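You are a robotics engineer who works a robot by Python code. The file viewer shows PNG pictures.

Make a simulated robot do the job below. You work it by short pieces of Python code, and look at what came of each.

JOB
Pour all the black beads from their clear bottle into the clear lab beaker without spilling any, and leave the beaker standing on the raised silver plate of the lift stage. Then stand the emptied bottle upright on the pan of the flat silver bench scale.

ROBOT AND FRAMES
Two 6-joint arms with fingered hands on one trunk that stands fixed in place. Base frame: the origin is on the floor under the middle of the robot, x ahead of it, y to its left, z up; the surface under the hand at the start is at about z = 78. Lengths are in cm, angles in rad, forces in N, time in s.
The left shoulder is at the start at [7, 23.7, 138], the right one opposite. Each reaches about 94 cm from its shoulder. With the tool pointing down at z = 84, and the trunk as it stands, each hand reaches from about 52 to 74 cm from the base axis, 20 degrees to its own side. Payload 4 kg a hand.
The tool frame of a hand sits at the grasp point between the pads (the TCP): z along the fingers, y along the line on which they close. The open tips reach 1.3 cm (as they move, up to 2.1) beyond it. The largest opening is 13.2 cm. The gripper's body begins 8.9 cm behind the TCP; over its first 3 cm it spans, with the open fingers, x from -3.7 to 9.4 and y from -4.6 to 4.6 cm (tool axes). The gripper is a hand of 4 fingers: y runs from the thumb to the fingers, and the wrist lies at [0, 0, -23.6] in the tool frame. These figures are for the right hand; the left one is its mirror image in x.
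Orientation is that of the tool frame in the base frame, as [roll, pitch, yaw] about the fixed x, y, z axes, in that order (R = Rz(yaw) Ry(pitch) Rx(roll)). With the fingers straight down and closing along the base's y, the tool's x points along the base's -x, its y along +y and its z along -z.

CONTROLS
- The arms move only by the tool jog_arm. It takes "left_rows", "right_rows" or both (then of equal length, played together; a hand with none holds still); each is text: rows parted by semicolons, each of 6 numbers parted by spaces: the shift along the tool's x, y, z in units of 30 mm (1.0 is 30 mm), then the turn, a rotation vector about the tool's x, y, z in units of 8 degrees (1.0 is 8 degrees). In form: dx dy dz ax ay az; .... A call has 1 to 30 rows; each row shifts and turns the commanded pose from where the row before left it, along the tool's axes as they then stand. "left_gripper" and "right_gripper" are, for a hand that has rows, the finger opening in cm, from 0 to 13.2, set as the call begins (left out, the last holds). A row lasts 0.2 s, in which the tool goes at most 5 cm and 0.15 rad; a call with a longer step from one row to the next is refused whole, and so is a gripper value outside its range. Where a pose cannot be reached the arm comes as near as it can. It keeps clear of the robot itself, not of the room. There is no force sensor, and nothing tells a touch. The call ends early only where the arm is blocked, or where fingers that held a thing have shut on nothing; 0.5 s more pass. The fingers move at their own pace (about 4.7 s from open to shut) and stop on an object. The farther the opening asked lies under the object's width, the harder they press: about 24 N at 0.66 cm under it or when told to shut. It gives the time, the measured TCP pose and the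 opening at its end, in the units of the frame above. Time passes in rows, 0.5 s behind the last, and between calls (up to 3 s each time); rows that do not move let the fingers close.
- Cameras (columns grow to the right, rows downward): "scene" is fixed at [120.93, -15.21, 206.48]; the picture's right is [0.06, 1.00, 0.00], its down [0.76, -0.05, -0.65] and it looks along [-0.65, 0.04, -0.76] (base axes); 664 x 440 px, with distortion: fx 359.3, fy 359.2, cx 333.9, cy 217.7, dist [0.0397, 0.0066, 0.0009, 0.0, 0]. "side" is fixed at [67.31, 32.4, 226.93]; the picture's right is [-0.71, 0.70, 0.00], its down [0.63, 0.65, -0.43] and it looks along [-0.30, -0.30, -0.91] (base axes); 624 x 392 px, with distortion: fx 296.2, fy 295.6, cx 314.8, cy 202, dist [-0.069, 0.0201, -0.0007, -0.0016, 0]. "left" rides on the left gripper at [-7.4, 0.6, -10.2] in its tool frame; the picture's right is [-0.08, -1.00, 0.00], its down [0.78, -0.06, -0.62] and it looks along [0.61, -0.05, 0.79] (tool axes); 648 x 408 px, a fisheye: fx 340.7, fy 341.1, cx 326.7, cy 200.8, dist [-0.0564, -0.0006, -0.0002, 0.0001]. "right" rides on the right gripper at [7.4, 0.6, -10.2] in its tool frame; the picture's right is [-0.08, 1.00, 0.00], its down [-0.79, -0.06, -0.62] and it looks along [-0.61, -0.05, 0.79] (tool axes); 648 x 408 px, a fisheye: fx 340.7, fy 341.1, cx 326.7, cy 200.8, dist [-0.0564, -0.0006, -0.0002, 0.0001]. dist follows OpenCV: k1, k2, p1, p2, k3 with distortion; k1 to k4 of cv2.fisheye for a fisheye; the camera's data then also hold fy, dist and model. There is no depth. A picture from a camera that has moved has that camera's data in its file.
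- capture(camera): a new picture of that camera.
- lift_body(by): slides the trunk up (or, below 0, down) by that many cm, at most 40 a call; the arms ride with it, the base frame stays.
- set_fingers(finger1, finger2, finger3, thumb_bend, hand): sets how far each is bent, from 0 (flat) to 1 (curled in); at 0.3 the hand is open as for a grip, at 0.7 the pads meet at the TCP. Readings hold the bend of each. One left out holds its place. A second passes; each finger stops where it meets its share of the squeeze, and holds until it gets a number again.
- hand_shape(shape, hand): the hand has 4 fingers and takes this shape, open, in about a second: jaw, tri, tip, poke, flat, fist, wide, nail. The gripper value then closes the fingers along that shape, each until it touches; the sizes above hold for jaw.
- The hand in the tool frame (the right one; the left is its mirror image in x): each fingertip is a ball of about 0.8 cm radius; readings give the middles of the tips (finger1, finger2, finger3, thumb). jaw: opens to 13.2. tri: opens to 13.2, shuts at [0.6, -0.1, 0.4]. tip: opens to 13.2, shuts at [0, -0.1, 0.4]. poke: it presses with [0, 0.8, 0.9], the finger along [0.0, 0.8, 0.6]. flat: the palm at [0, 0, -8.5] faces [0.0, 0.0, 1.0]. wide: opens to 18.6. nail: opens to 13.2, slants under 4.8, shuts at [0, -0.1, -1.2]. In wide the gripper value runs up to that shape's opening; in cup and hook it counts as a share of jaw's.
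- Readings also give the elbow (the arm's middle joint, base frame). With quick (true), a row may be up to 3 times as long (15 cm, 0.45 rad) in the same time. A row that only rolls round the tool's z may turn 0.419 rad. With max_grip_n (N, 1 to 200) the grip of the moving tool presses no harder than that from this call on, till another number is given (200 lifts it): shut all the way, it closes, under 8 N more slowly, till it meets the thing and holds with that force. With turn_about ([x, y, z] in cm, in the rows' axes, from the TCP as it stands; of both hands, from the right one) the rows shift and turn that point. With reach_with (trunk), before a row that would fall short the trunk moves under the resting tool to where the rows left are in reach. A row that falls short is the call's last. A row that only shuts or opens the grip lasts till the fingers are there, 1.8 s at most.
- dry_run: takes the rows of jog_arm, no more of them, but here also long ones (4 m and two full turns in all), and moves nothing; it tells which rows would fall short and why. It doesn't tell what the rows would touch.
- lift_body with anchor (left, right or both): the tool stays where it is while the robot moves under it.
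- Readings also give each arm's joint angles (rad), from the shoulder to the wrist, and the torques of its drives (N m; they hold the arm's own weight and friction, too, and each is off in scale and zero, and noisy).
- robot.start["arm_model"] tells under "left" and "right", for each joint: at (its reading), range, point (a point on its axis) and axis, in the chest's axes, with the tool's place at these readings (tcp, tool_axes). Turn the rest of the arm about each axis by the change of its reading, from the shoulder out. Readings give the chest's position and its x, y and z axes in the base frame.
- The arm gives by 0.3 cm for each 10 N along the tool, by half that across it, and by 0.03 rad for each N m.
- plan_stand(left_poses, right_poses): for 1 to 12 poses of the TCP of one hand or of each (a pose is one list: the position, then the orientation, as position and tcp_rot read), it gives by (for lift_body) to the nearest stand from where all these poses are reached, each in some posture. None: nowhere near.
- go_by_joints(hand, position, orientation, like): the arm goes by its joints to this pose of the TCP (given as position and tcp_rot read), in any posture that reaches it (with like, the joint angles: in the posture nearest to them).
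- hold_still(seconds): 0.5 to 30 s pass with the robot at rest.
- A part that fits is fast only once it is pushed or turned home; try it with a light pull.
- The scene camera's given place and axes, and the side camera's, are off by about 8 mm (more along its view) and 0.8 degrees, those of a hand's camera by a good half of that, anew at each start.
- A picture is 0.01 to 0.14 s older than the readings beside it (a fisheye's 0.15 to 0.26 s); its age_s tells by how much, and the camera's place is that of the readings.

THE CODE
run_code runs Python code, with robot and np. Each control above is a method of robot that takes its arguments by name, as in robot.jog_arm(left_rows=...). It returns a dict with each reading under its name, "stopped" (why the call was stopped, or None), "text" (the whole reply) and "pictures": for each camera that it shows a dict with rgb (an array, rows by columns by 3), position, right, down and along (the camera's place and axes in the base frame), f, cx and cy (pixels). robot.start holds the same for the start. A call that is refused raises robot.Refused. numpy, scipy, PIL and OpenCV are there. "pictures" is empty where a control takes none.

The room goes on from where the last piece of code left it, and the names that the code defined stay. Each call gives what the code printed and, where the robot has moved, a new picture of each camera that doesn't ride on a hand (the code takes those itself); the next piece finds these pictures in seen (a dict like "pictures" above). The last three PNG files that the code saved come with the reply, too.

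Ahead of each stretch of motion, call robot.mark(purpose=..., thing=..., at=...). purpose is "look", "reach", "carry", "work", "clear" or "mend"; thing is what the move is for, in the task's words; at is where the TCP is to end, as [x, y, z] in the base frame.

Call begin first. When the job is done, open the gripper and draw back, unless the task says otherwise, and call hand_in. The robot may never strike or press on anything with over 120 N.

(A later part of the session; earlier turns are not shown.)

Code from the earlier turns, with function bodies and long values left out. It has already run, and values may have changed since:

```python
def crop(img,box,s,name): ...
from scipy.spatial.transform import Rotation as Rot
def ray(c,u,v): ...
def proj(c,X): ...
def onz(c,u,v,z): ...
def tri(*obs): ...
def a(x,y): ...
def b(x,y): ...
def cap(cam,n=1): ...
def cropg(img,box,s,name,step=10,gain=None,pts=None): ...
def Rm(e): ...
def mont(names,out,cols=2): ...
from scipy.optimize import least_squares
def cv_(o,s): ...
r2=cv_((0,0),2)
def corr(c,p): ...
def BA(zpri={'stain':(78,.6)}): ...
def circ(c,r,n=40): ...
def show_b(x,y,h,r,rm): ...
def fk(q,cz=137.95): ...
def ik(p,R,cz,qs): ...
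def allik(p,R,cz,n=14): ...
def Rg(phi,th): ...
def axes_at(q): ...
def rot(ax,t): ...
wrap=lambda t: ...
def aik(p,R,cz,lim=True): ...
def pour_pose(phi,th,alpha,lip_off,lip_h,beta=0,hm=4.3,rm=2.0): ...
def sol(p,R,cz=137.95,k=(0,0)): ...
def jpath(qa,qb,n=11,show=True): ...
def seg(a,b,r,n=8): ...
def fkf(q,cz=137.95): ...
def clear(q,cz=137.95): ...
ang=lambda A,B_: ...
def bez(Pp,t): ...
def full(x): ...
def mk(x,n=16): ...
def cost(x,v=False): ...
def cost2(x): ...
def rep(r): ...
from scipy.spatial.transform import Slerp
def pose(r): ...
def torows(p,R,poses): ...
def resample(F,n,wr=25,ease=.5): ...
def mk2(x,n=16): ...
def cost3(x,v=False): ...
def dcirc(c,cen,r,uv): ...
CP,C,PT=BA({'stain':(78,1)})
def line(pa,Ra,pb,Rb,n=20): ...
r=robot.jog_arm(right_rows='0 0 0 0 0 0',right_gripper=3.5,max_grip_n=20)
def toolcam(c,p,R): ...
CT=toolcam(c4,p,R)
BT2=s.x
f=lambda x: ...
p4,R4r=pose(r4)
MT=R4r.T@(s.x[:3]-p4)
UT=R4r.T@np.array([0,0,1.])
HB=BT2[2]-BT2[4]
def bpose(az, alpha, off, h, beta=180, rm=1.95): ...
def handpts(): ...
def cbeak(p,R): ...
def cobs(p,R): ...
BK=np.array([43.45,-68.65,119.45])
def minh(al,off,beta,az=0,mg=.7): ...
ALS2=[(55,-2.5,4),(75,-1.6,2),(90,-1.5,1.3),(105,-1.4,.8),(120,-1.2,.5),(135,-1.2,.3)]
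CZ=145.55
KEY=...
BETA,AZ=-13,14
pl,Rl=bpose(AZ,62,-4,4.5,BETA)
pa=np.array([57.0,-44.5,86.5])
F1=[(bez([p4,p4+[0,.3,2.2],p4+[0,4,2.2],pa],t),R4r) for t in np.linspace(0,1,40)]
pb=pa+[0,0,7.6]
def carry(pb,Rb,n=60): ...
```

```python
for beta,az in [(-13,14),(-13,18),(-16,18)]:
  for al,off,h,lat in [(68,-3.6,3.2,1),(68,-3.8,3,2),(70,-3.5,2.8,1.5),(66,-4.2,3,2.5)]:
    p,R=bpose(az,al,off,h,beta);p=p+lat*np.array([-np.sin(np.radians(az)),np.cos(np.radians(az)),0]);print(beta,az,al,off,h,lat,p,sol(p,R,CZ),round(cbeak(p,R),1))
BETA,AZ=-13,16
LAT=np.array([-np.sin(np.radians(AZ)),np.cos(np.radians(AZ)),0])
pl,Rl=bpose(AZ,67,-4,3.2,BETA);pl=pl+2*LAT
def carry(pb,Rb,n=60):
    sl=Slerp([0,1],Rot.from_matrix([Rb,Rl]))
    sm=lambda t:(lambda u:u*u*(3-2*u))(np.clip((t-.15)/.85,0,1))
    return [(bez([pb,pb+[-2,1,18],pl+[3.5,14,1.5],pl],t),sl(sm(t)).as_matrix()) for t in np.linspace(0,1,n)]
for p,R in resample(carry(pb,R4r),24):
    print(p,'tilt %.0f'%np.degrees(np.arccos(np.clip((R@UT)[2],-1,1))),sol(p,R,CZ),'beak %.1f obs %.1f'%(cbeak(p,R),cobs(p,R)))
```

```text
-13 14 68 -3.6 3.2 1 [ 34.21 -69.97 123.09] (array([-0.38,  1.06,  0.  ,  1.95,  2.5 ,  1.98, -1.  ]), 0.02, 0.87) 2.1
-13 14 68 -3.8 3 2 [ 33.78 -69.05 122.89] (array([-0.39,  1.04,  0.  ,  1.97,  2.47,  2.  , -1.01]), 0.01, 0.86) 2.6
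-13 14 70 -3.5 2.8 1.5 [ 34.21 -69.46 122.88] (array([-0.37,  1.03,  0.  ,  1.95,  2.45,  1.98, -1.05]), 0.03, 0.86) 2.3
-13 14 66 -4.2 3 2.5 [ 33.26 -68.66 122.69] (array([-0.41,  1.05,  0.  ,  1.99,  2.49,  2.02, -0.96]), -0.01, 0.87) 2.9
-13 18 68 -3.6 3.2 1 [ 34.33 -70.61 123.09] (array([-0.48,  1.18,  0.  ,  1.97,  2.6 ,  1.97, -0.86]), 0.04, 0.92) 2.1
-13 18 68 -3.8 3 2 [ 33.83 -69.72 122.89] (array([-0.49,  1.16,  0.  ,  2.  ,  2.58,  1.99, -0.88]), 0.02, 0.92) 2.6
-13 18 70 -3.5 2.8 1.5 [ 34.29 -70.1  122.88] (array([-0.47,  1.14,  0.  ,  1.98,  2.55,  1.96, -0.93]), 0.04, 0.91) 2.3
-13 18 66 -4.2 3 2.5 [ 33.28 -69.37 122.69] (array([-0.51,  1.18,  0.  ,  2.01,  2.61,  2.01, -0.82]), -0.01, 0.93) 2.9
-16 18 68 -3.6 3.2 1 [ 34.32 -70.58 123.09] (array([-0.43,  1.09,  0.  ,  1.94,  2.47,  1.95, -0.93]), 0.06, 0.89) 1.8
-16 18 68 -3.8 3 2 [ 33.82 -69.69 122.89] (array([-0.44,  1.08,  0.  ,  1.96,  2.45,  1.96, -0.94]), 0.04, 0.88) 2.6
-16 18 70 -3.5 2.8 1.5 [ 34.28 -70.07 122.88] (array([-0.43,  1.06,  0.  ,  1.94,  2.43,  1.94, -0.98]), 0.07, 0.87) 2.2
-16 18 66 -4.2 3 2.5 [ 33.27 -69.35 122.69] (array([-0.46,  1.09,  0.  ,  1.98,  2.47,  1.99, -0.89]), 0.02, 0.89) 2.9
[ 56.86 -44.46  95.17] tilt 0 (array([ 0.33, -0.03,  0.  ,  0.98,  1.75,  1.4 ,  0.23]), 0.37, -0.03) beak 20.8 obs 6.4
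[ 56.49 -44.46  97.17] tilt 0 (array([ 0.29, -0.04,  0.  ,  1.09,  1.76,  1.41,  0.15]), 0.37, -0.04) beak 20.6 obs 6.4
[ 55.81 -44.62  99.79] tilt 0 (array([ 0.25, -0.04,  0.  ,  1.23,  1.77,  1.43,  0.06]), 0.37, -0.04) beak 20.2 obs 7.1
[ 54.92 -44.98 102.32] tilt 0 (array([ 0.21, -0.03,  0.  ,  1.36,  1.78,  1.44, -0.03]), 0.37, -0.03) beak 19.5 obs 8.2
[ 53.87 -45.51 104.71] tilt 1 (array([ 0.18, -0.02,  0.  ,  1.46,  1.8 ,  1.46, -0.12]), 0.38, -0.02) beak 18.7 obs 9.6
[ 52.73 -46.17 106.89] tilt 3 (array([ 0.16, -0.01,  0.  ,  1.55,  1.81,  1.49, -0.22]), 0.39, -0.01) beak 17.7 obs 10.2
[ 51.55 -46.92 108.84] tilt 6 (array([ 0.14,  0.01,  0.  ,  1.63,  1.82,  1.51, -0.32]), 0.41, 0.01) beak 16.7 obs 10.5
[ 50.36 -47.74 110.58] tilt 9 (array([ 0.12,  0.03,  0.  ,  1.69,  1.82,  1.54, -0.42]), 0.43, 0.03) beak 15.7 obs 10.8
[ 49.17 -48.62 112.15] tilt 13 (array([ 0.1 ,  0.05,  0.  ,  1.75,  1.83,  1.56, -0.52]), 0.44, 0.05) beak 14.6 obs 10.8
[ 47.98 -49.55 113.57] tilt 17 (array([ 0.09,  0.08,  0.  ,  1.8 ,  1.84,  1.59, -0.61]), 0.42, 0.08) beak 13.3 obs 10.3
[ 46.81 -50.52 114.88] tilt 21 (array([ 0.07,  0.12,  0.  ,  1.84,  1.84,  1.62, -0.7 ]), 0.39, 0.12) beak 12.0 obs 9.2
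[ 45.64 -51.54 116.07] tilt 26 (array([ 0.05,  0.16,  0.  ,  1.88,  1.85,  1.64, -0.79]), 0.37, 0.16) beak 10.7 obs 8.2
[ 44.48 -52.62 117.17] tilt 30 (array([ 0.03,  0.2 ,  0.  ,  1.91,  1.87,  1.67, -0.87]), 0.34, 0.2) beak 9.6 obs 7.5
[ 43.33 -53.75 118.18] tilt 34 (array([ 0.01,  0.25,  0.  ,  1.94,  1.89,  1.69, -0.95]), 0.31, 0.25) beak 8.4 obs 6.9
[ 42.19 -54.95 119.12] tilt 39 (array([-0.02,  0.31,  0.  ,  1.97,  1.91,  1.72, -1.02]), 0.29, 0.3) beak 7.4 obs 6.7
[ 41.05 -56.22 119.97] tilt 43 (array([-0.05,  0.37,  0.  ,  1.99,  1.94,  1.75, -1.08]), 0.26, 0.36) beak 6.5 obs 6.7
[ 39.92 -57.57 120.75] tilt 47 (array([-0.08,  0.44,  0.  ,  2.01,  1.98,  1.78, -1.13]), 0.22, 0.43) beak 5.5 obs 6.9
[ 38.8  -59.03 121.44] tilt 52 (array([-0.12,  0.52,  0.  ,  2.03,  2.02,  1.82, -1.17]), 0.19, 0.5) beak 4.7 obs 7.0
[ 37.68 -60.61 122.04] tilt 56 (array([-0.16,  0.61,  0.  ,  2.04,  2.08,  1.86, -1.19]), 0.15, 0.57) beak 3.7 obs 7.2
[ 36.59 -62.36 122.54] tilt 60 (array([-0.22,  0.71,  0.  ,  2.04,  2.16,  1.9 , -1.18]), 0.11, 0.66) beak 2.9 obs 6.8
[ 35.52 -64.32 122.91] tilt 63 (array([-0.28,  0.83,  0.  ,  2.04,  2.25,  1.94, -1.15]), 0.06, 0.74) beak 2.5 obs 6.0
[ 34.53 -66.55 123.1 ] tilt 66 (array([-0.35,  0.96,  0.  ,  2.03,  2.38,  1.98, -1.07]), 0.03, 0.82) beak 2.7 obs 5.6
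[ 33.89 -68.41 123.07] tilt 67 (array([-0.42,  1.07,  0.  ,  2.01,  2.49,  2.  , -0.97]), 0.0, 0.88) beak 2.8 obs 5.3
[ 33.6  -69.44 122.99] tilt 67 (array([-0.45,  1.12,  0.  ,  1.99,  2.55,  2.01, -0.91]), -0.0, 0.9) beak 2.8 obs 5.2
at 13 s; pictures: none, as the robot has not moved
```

```python
BETA,AZ=-16,17
LAT=np.array([-np.sin(np.radians(AZ)),np.cos(np.radians(AZ)),0])
pl,Rl=bpose(AZ,69,-3.6,2.9,BETA);pl=pl+1.5*LAT
robot.mark(purpose='carry',thing='clear bottle of black beads',at=pl.round(1).tolist())
rows=torows(*pose(r),resample(F1,8))
r=robot.jog_arm(right_rows=rows);rep(r);print(r['right_fingertips'])
if r['stopped'] is None and r['right_gripper_width']>4:
    r=robot.lift_body(by=7.7);rep(r);print(r['trunk travel left (down, up)'])
R5=cap('right',2);r5=r
def bmodel(p,R):
    e1=np.cross(UT,[0,1,0]);e1/=np.linalg.norm(e1);e2=np.cross(UT,e1);t=np.linspace(0,2*np.pi,40,endpoint=False);c_=np.outer(np.cos(t),e1)+np.outer(np.sin(t),e2)
    return p+np.r_[MT+BT2[3]*c_,MT-HB*UT+BT2[5]*c_]@R.T
cropg(R5['rgb'],(0,0,648,408),2,'a.png',step=50,pts=proj(corr(R5,CP['R']),bmodel(*pose(r))))
```

```text
rows 8 max step 1.56 cm 0.000 rad
t 15.5 stopped None p [56.97, -44.55, 86.68] rot [3.133, -1.323, -1.429] w 4.49 q [0.349, -0.031, 0.0, 0.927, 1.745, 1.395, 0.26] chest [0.1, 0.01, 137.95]
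[[2.35, 2.58, 0.5], [-0.05, 2.77, 0.45], [-2.29, 2.67, 0.45], [0.06, -3.65, 0.25]]
t 17.0 stopped None p [57.06, -44.37, 94.33] rot [3.135, -1.323, -1.429] w 4.49 q [0.349, -0.031, 0.0, 0.925, 1.745, 1.393, 0.262] chest [0.0, 0.12, 145.53]
[-93.9, 0.1]
right noise 3.484887681862979
at 17 s; pictures: scene, side, a.png
```

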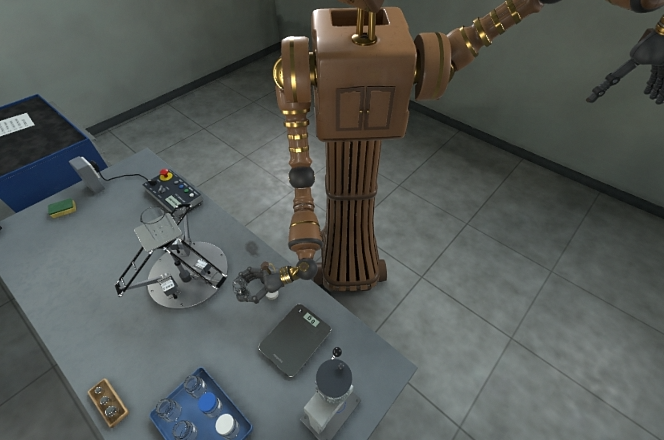

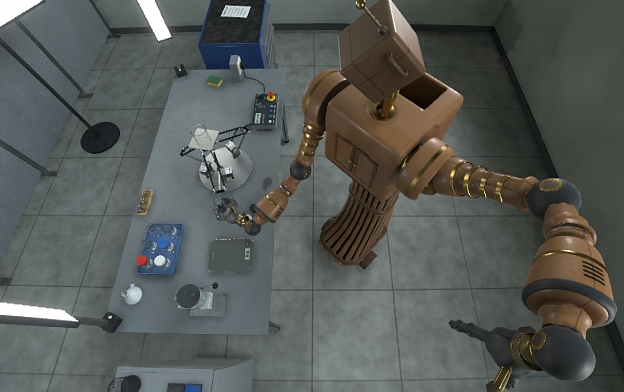

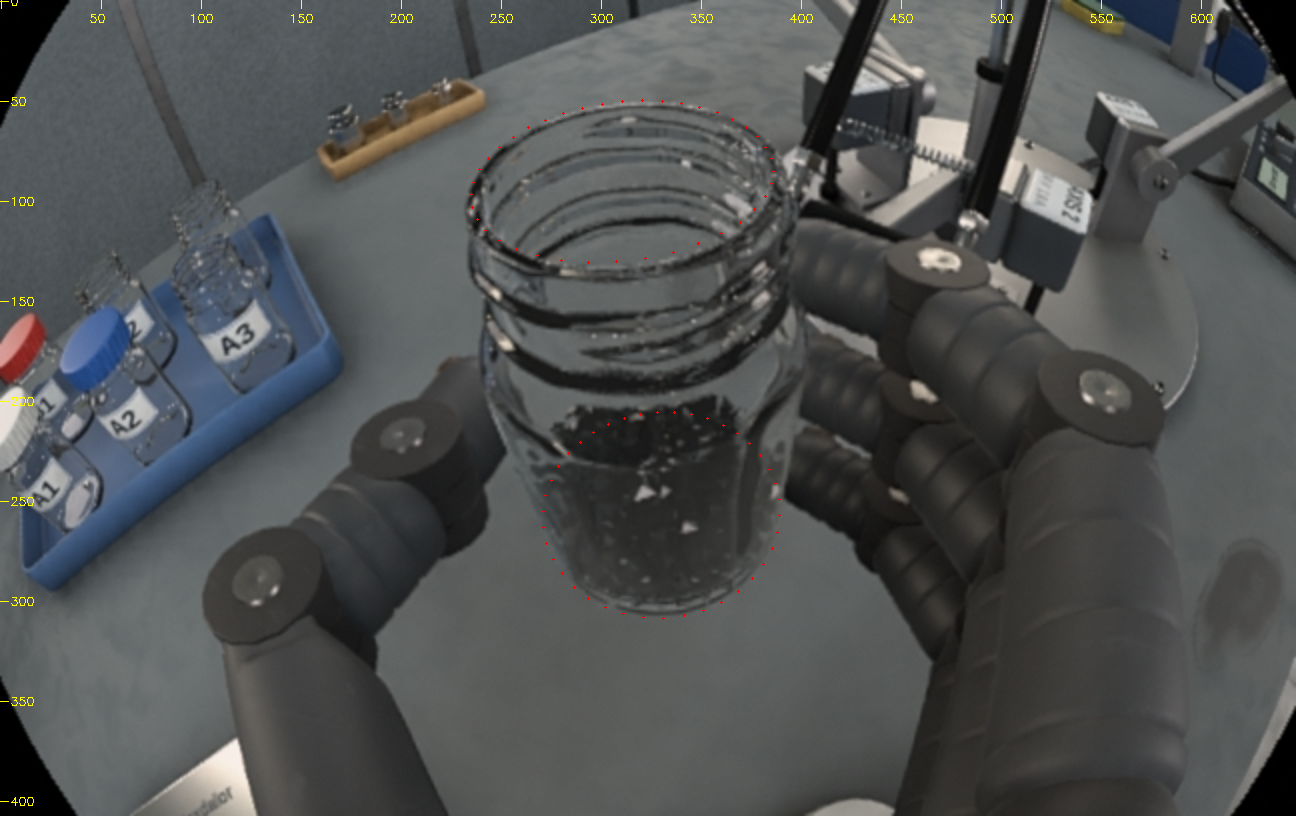

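```python
pb,Rb=pose(r)
FC=carry(pb,Rb,120)
tilt=lambda R:np.degrees(np.arccos(np.clip((R@UT)[2],-1,1)))
k=max(i for i,f_ in enumerate(FC) if tilt(f_[1])<56)
PS=resample(FC[:k+1],18)
for p,R in PS: print(p,'tilt %.0f'%tilt(R),sol(p,R,CZ)[1:],'beak %.1f obs %.1f'%(cbeak(p,R),cobs(p,R)))
rows=torows(pb,Rb,PS)
d=robot.dry_run(right_rows=rows)['text'];print(d)
if d.startswith('every row') and min(cbeak(*x) for x in PS)>2.5:
    r=robot.jog_arm(right_rows=rows);rep(r);r6=r
    R6=cap('right',4);c6=corr(R6,CP['R'])
    cropg(R6['rgb'],(0,0,648,408),2,'a.png',step=50,pts=proj(c6,np.r_[bmodel(*pose(r)),circ(BK,3.5),circ([*BK[:2],110],3.3)]))
```

```text
[ 56.91 -44.32  95.5 ] tilt 0 (0.37, -0.04) beak 20.9 obs 6.5
[ 56.5  -44.34  97.67] tilt 0 (0.36, -0.04) beak 20.7 obs 6.7
[ 55.73 -44.57 100.51] tilt 0 (0.36, -0.04) beak 20.2 obs 7.5
[ 54.73 -45.04 103.24] tilt 0 (0.37, -0.03) beak 19.4 obs 8.8
[ 53.57 -45.7  105.76] tilt 2 (0.38, -0.02) beak 18.4 obs 10.0
[ 52.33 -46.5  108.  ] tilt 4 (0.4, -0.0) beak 17.3 obs 10.6
[ 51.07 -47.4  109.98] tilt 8 (0.42, 0.02) beak 16.2 obs 10.8
[ 49.81 -48.36 111.73] tilt 12 (0.45, 0.05) beak 15.0 obs 10.9
[ 48.56 -49.39 113.29] tilt 16 (0.42, 0.08) beak 13.6 obs 10.5
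[ 47.33 -50.46 114.7 ] tilt 21 (0.4, 0.11) beak 12.1 obs 9.3
[ 46.1  -51.59 115.99] tilt 26 (0.37, 0.15) beak 10.7 obs 8.2
[ 44.89 -52.78 117.15] tilt 30 (0.35, 0.2) beak 9.3 obs 7.4
[ 43.68 -54.03 118.22] tilt 35 (0.32, 0.25) beak 8.0 obs 6.8
[ 42.48 -55.35 119.2 ] tilt 40 (0.3, 0.3) beak 6.8 obs 6.5
[ 41.29 -56.75 120.08] tilt 45 (0.27, 0.36) beak 5.8 obs 6.5
[ 40.11 -58.26 120.88] tilt 50 (0.24, 0.43) beak 4.8 obs 6.7
[ 39.23 -59.46 121.41] tilt 53 (0.22, 0.49) beak 4.1 obs 6.8
[ 38.76 -60.14 121.68] tilt 55 (0.2, 0.52) beak 3.7 obs 6.9
rows 18 max step 2.95 cm 0.086 rad
every row is in reach
right fingertips at the last pose, as now bent (base frame): [[39.0, -60.5, 125.2], [37.1, -60.6, 124.0], [35.2, -60.6, 122.6], [40.9, -60.9, 119.0]]
t 21.0 stopped None p [38.83, -60.29, 121.89] rot [1.48, -0.645, 0.014] w 4.46 q [-0.124, 0.552, 0.0, 1.986, 2.002, 1.806, -1.178] chest [0.0, 0.08, 145.53]
right noise 6.02121247244358
at 22 s; pictures: scene, side, a.png
```

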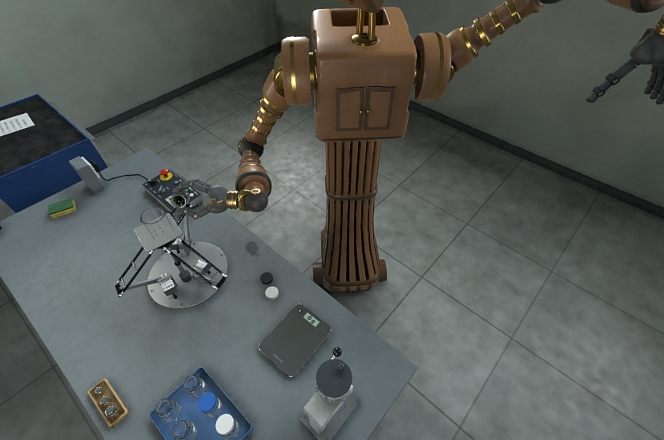

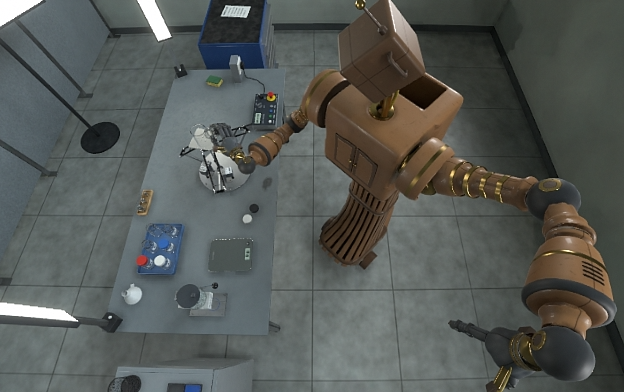

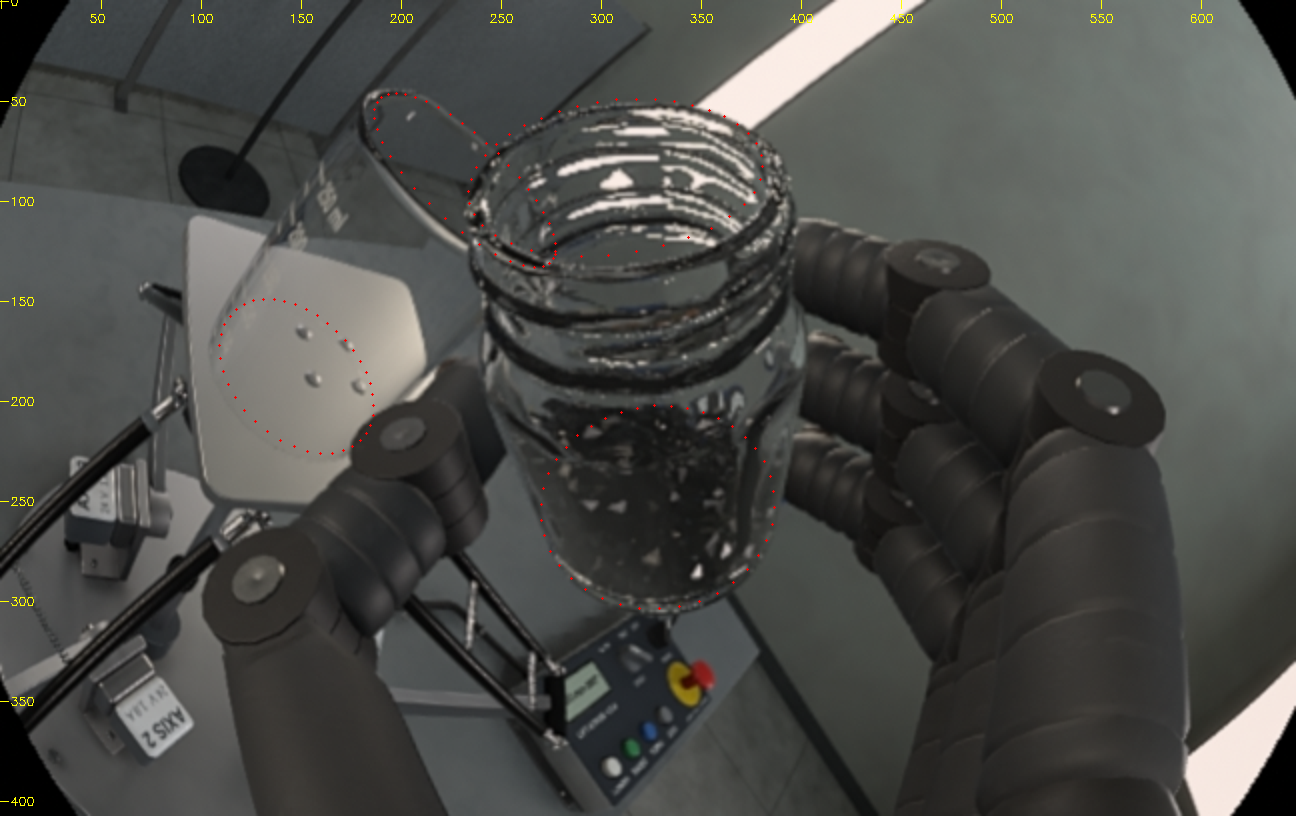

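```python
R6=cap('right',4);c6=corr(R6,CP['R']);print(R6['position'])
def pose_from_cam(c):
    Rc=np.array([c['right'],c['down'],c['along']]).T;Rt=np.array([CT['right'],CT['down'],CT['along']]).T
    R=Rc@Rt.T;return c['position']-R@CT['position'],R
print(pose_from_cam(c6)[0],pose(r)[0])
cropg(R6['rgb'],(80,25,300,250),5,'a.png',gain=1,pts=proj(c6,np.r_[circ(BK,3.5),circ([*BK[:2],110],3.3),[PT[n] for n in('p1','p2','p3','p4')]]))
cropg(R6['rgb'],(220,35,420,320),4,'b.png',gain=1)
S6=cap('scene',2);D6=cap('side',2)
cropg(S6['rgb'],(125,175,225,255),8,'/tmp/1.bmp',pts=proj(C['S'],np.r_[circ(BK,3.5),bmodel(*pose(r))]))
cropg(D6['rgb'],(175,105,255,169),10,'/tmp/2.bmp',pts=proj(C['D'],np.r_[circ(BK,3.5),bmodel(*pose(r))]))
mont(['/tmp/1.bmp','/tmp/2.bmp'],'c.png')
```

```text
right noise 1.2885521617127087
[ 44.79 -49.98 126.08]
[ 38.71 -60.04 121.92] [ 38.83 -60.29 121.89]
scene noise 1.1410223383185722
side noise 1.1381917329330138
at 22 s; pictures: a.png, b.png, c.png
```

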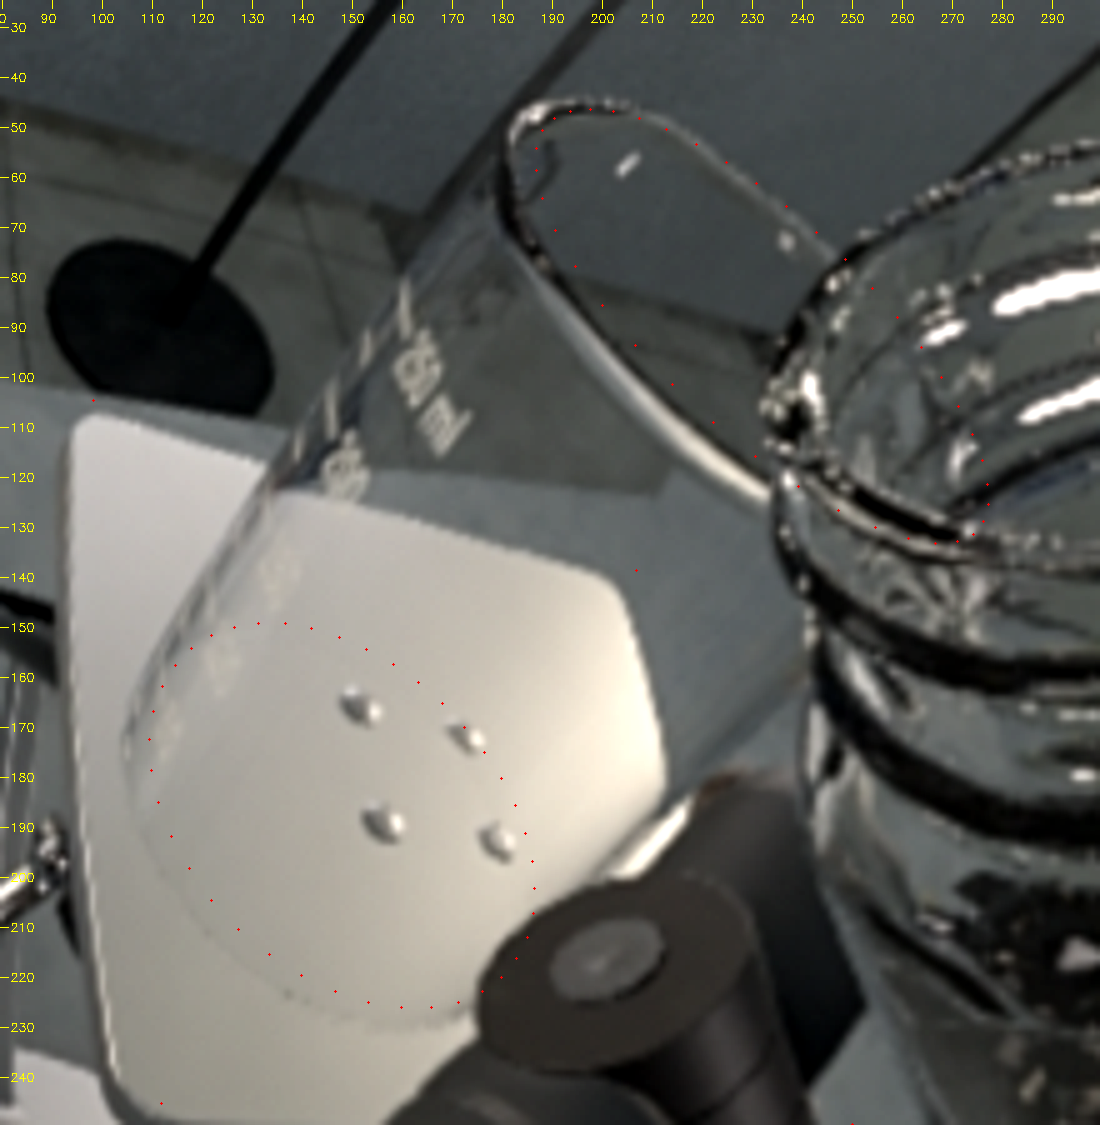

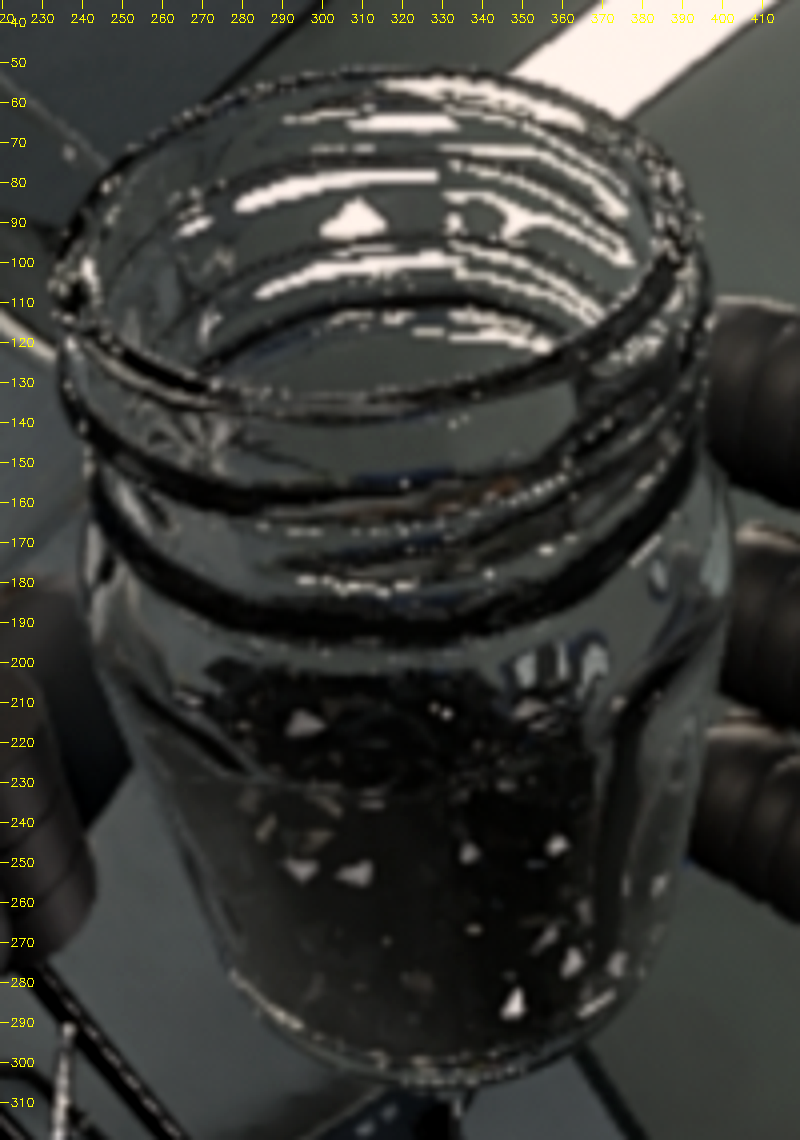

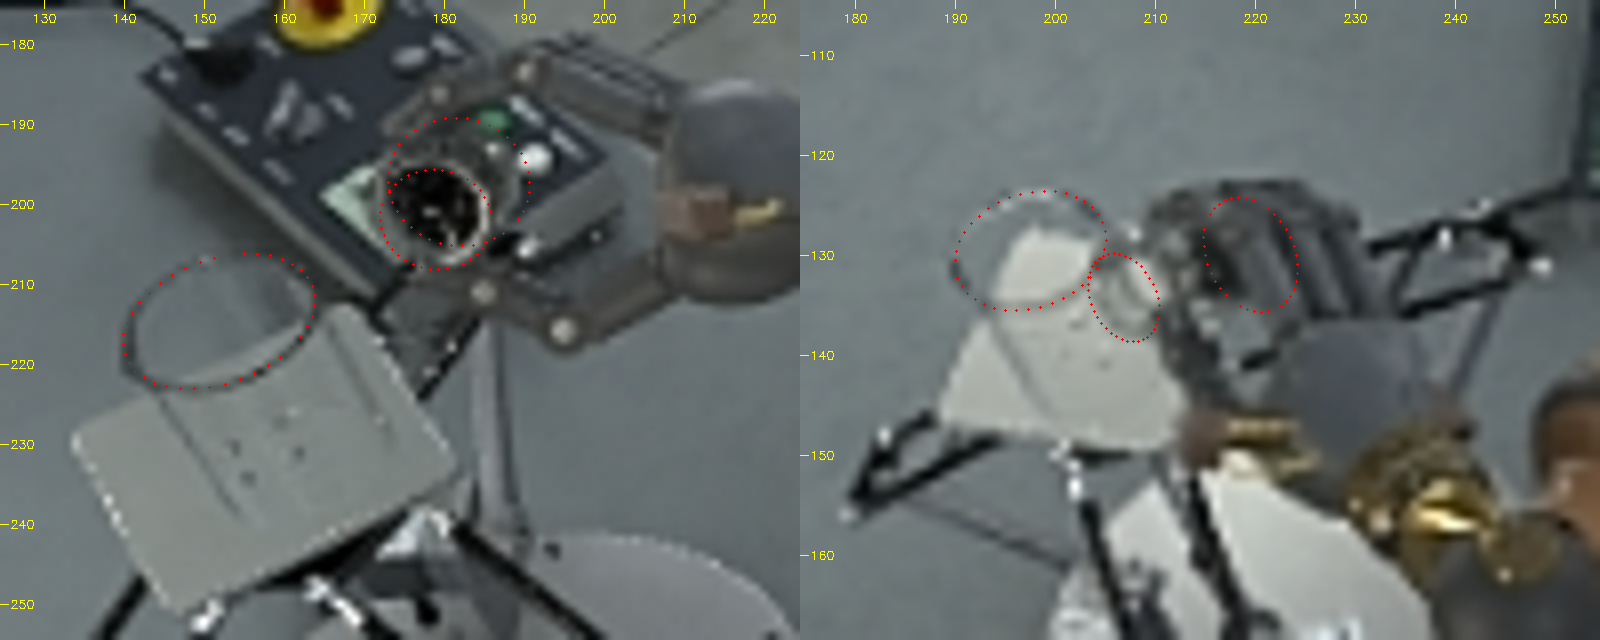

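```python
from scipy.interpolate import PchipInterpolator as PC
BK=np.array([43.6,-68.6,119.38])
KEY=np.array([(69,-3.6,2.9,1.5),(75,-2.7,2.45,.5),(82,-1.95,2.05,.05),(90,-1.5,1.6,0),(105,-1.3,1.1,0),(120,-1.1,.6,0),(140,-1.2,.2,0),(155,-1.4,.2,0)])
kf=PC(KEY[:,0],KEY[:,1:])
def pp(al):
    off,h,lat=kf(al);p,R=bpose(AZ,al,off,h,BETA);return p+lat*LAT,R
pc,Rc=pose_from_cam(c6)
pe,Re=pp(69);sl=Slerp([0,1],Rot.from_matrix([Rc,Re]))
Fa=[(bez([pc,pc+[-1.8,-2.6,.7],pe+[-.2,3,0],pe],t),sl(t).as_matrix()) for t in np.linspace(0,1,30)]
PS=resample(Fa,7,ease=.8)+[pp(a_) for a_ in (72,75,78,81,84,86)]
for p,R in PS: print(p,'tilt %.0f'%tilt(R),sol(p,R,CZ),'beak %.1f obs %.1f'%(cbeak(p,R),cobs(p,R)))
rows=torows(pc,Rc,PS)
d=robot.dry_run(right_rows=rows)['text'];print(d)
def look(tag='a'):
    global cc,pc,Rc
    cap('right',1);cap('right',1);cap('right',1)
    Rn=cap('right',2);cc=corr(Rn,CP['R']);pc,Rc=pose_from_cam(cc)
    print('pose',pc,'tilt %.1f'%tilt(Rc),'beak %.1f'%cbeak(pc,Rc));X=bmodel(pc,Rc)[:40];print('lip rel',X[X[:,2].argmin()]-BK)
    cropg(Rn['rgb'],(0,0,648,408),2,'a.png',step=50,gain=1,pts=proj(cc,np.r_[bmodel(pc,Rc),circ(BK,3.5)]))
    Sn=cap('scene');Dn=cap('side')
    cropg(Sn['rgb'],(115,170,215,260),8,'/tmp/1.bmp');cropg(Dn['rgb'],(170,95,250,167),10,'/tmp/2.bmp');mont(['/tmp/1.bmp','/tmp/2.bmp'],'b.png')
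    return Rn,Sn,Dn
if d.startswith('every row') and min(cbeak(*x) for x in PS)>.7:
    robot.mark(purpose='work',thing='pour the black beads into the lab beaker',at=pp(140)[0].round(1).tolist())
    r=robot.jog_arm(right_rows=rows);rep(r);L7=look()
```

```text
[ 38.08 -60.97 122.13] tilt 57 (array([-0.15,  0.59,  0.  ,  2.  ,  2.03,  1.83, -1.18]), 0.18, 0.56) beak 3.1 obs 6.9
[ 37.19 -62.33 122.36] tilt 59 (array([-0.19,  0.67,  0.  ,  2.  ,  2.09,  1.86, -1.16]), 0.15, 0.62) beak 2.5 obs 6.4
[ 36.25 -63.9  122.55] tilt 61 (array([-0.24,  0.76,  0.  ,  2.  ,  2.16,  1.89, -1.13]), 0.11, 0.69) beak 2.1 obs 5.8
[ 35.41 -65.53 122.68] tilt 63 (array([-0.29,  0.85,  0.  ,  2.  ,  2.24,  1.92, -1.09]), 0.08, 0.75) beak 2.1 obs 5.2
[ 34.72 -67.22 122.77] tilt 65 (array([-0.34,  0.93,  0.  ,  1.98,  2.31,  1.94, -1.05]), 0.06, 0.8) beak 2.2 obs 5.1
[ 34.35 -68.78 122.81] tilt 67 (array([-0.38,  1.  ,  0.  ,  1.96,  2.38,  1.95, -1.01]), 0.06, 0.84) beak 2.3 obs 4.8
[ 34.3  -69.89 122.82] tilt 69 (array([-0.4 ,  1.03,  0.  ,  1.93,  2.41,  1.94, -0.99]), 0.06, 0.86) beak 2.2 obs 4.8
[ 34.97 -70.3  122.87] tilt 72 (array([-0.38,  1.01,  0.  ,  1.9 ,  2.37,  1.91, -1.06]), 0.1, 0.85) beak 1.7 obs 4.9
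[ 35.53 -70.56 122.96] tilt 75 (array([-0.36,  0.99,  0.  ,  1.88,  2.34,  1.88, -1.12]), 0.13, 0.84) beak 1.3 obs 4.9
[ 36.02 -70.68 123.07] tilt 78 (array([-0.35,  0.98,  0.  ,  1.87,  2.31,  1.85, -1.18]), 0.15, 0.83) beak 1.1 obs 5.0
[ 36.44 -70.73 123.19] tilt 81 (array([-0.34,  0.97,  0.  ,  1.86,  2.28,  1.83, -1.23]), 0.17, 0.82) beak 1.0 obs 5.1
[ 36.76 -70.68 123.3 ] tilt 84 (array([-0.33,  0.96,  0.  ,  1.85,  2.26,  1.82, -1.29]), 0.19, 0.82) beak 1.0 obs 5.1
[ 36.96 -70.63 123.36] tilt 86 (array([-0.33,  0.95,  0.  ,  1.85,  2.24,  1.8 , -1.32]), 0.2, 0.82) beak 1.1 obs 5.1
rows 13 max step 1.84 cm 0.052 rad
every row is in reach
right fingertips at the last pose, as now bent (base frame): [[39.0, -70.6, 126.1], [36.7, -70.7, 125.9], [34.4, -70.9, 125.6], [37.6, -72.0, 119.9]]
t 24.7 stopped None p [37.16, -70.74, 123.14] rot [1.314, -0.131, 0.068] w 4.46 q [-0.328, 0.948, 0.0, 1.838, 2.239, 1.789, -1.318] chest [-0.02, 0.07, 145.53]
right noise 5.6403294642170465
pose [ 37.09 -70.55 123.03] tilt 86.0 beak 0.7
lip rel [-1.5  -0.31  1.49]
at 26 s; pictures: scene, side, a.png, b.png
```

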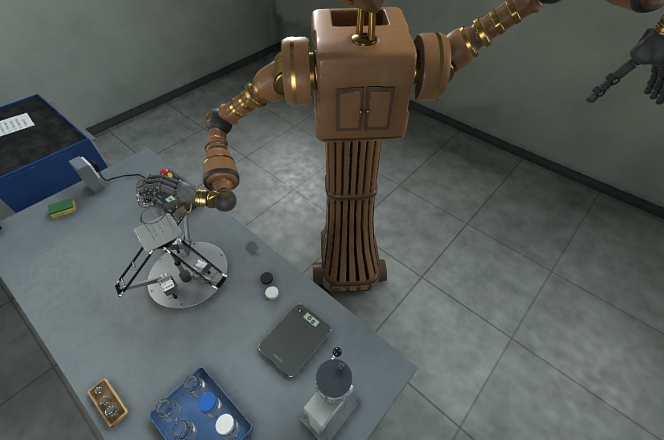

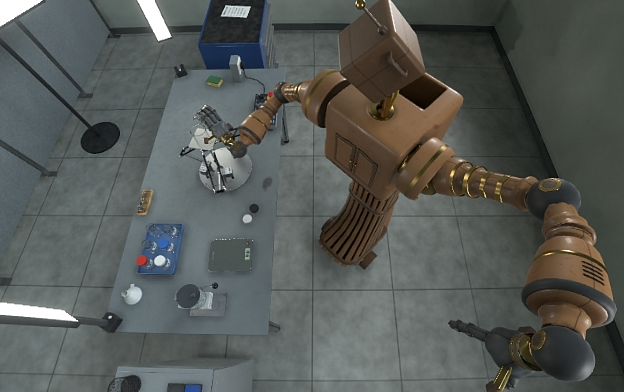

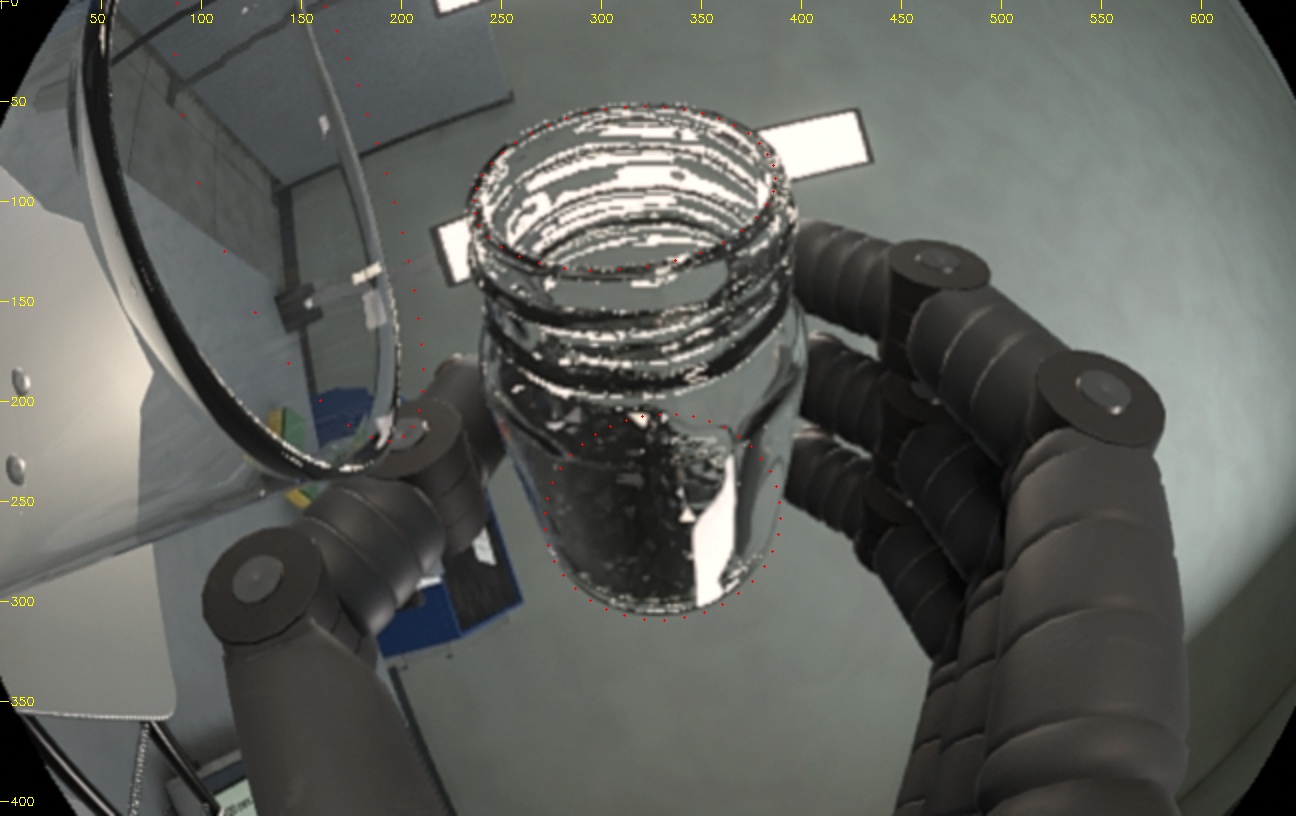

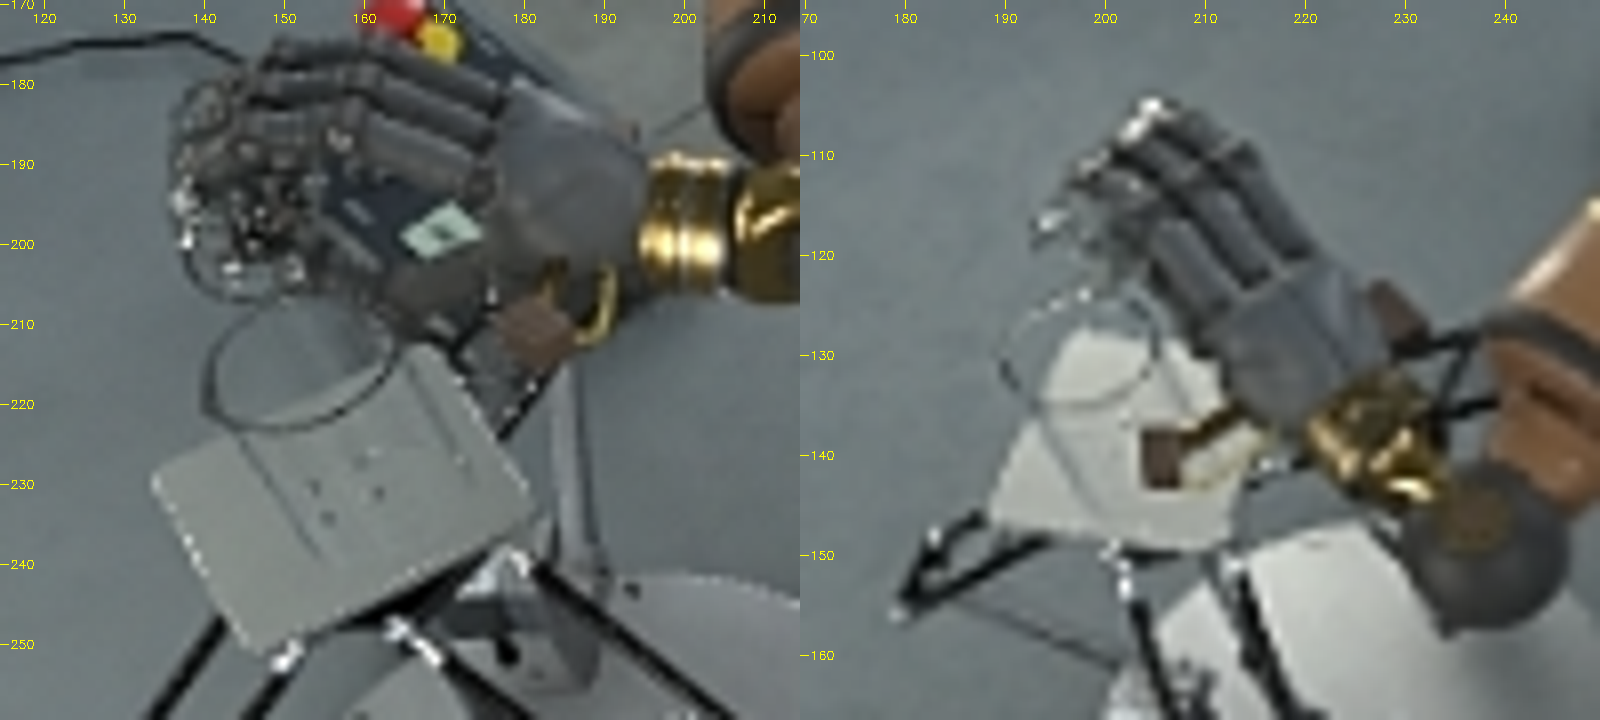

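```python
rimpts=[r2(*x) for x in [(98,10),(98,100),(112,190),(148,290),(195,378),(250,440),(300,467),(345,468),(378,445),(393,400),(392,340),(375,250),(352,165),(328,80),(305,10)]]
rim6=[cv_((80,25),5)(*x) for x in [(508,200),(545,275),(600,350),(670,425),(750,485),(600,106),(680,125),(750,180),(820,243)]]
for fixr in (3.45,3.55):
    s=least_squares(lambda x:dcirc(cc,x,fixr,rimpts),BK+[0,0,-.5],diff_step=1e-4);print(fixr,s.x,s.x-BK,np.std(s.fun))
s=least_squares(lambda x:np.r_[dcirc(cc,x[:3],x[3],rimpts),dcirc(c6,x[:3],x[3],rim6)],[*(BK+[0,0,-.5]),3.5],diff_step=1e-4);print(s.x,s.fun.round(1))
cropg(L7[0]['rgb'],(220,35,420,320),4,'a.png',gain=1)
```

```text
3.45 [ 43.86 -67.78 119.1 ] [ 0.26  0.82 -0.28] 1.9089205390829684
3.55 [ 43.84 -67.99 119.03] [ 0.24  0.61 -0.35] 1.9089648761451663
[ 43.96 -67.13 119.4    3.19] [-0.8 -1.5  0.   1.5  4.8  5.6  2.5 -2.9 -3.5 -1.8 -1.8 -3.1 -3.8 -2.   0.5 -6.5 -7.5 -7.2 -6.  -5.5  6.8 10.   8.6  8.4]
at 26 s; pictures: a.png
```

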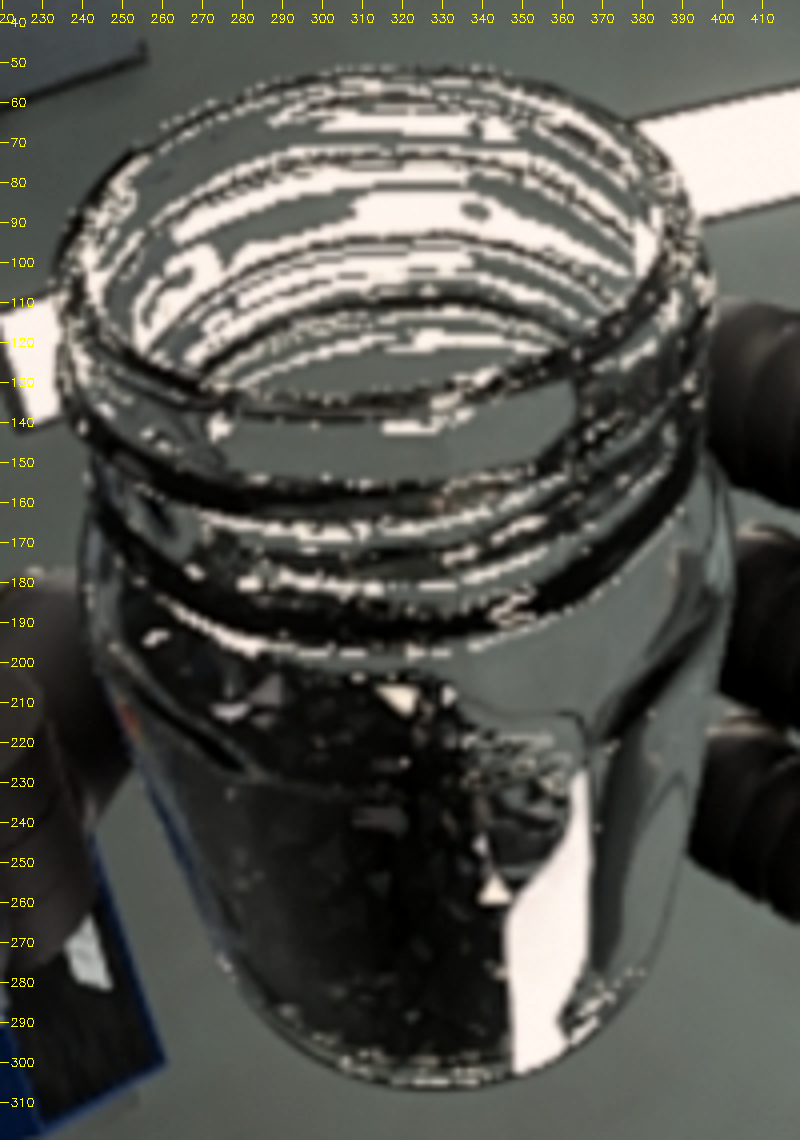

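```python
L7=look()
cropg(L7[1]['rgb'],(125,180,175,230),15,'/tmp/1.bmp',pts=proj(C['S'],np.r_[circ(BK,3.5),bmodel(pc,Rc)[:40]]))
cropg(L7[2]['rgb'],(180,102,218,140),20,'/tmp/2.bmp',pts=proj(C['D'],np.r_[circ(BK,3.5),bmodel(pc,Rc)[:40]]))
mont(['/tmp/1.bmp','/tmp/2.bmp'],'c.png')
for fixr in (3.5,3.65):
    s=least_squares(lambda x:dcirc(cc,x,fixr,rimpts),BK+[0,0,-.5],diff_step=1e-4);print(fixr,s.x,s.x-BK,np.std(s.fun))
```

```text
right noise 1.5954220289832695
pose [ 37.09 -70.55 123.03] tilt 86.0 beak 0.7
lip rel [-1.5  -0.31  1.49]
3.5 [ 43.85 -67.89 119.07] [ 0.25  0.71 -0.31] 1.9089066155810301
3.65 [ 43.83 -68.2  118.96] [ 0.23  0.4  -0.42] 1.9089504771941457
at 26 s; pictures: a.png, b.png, c.png
```

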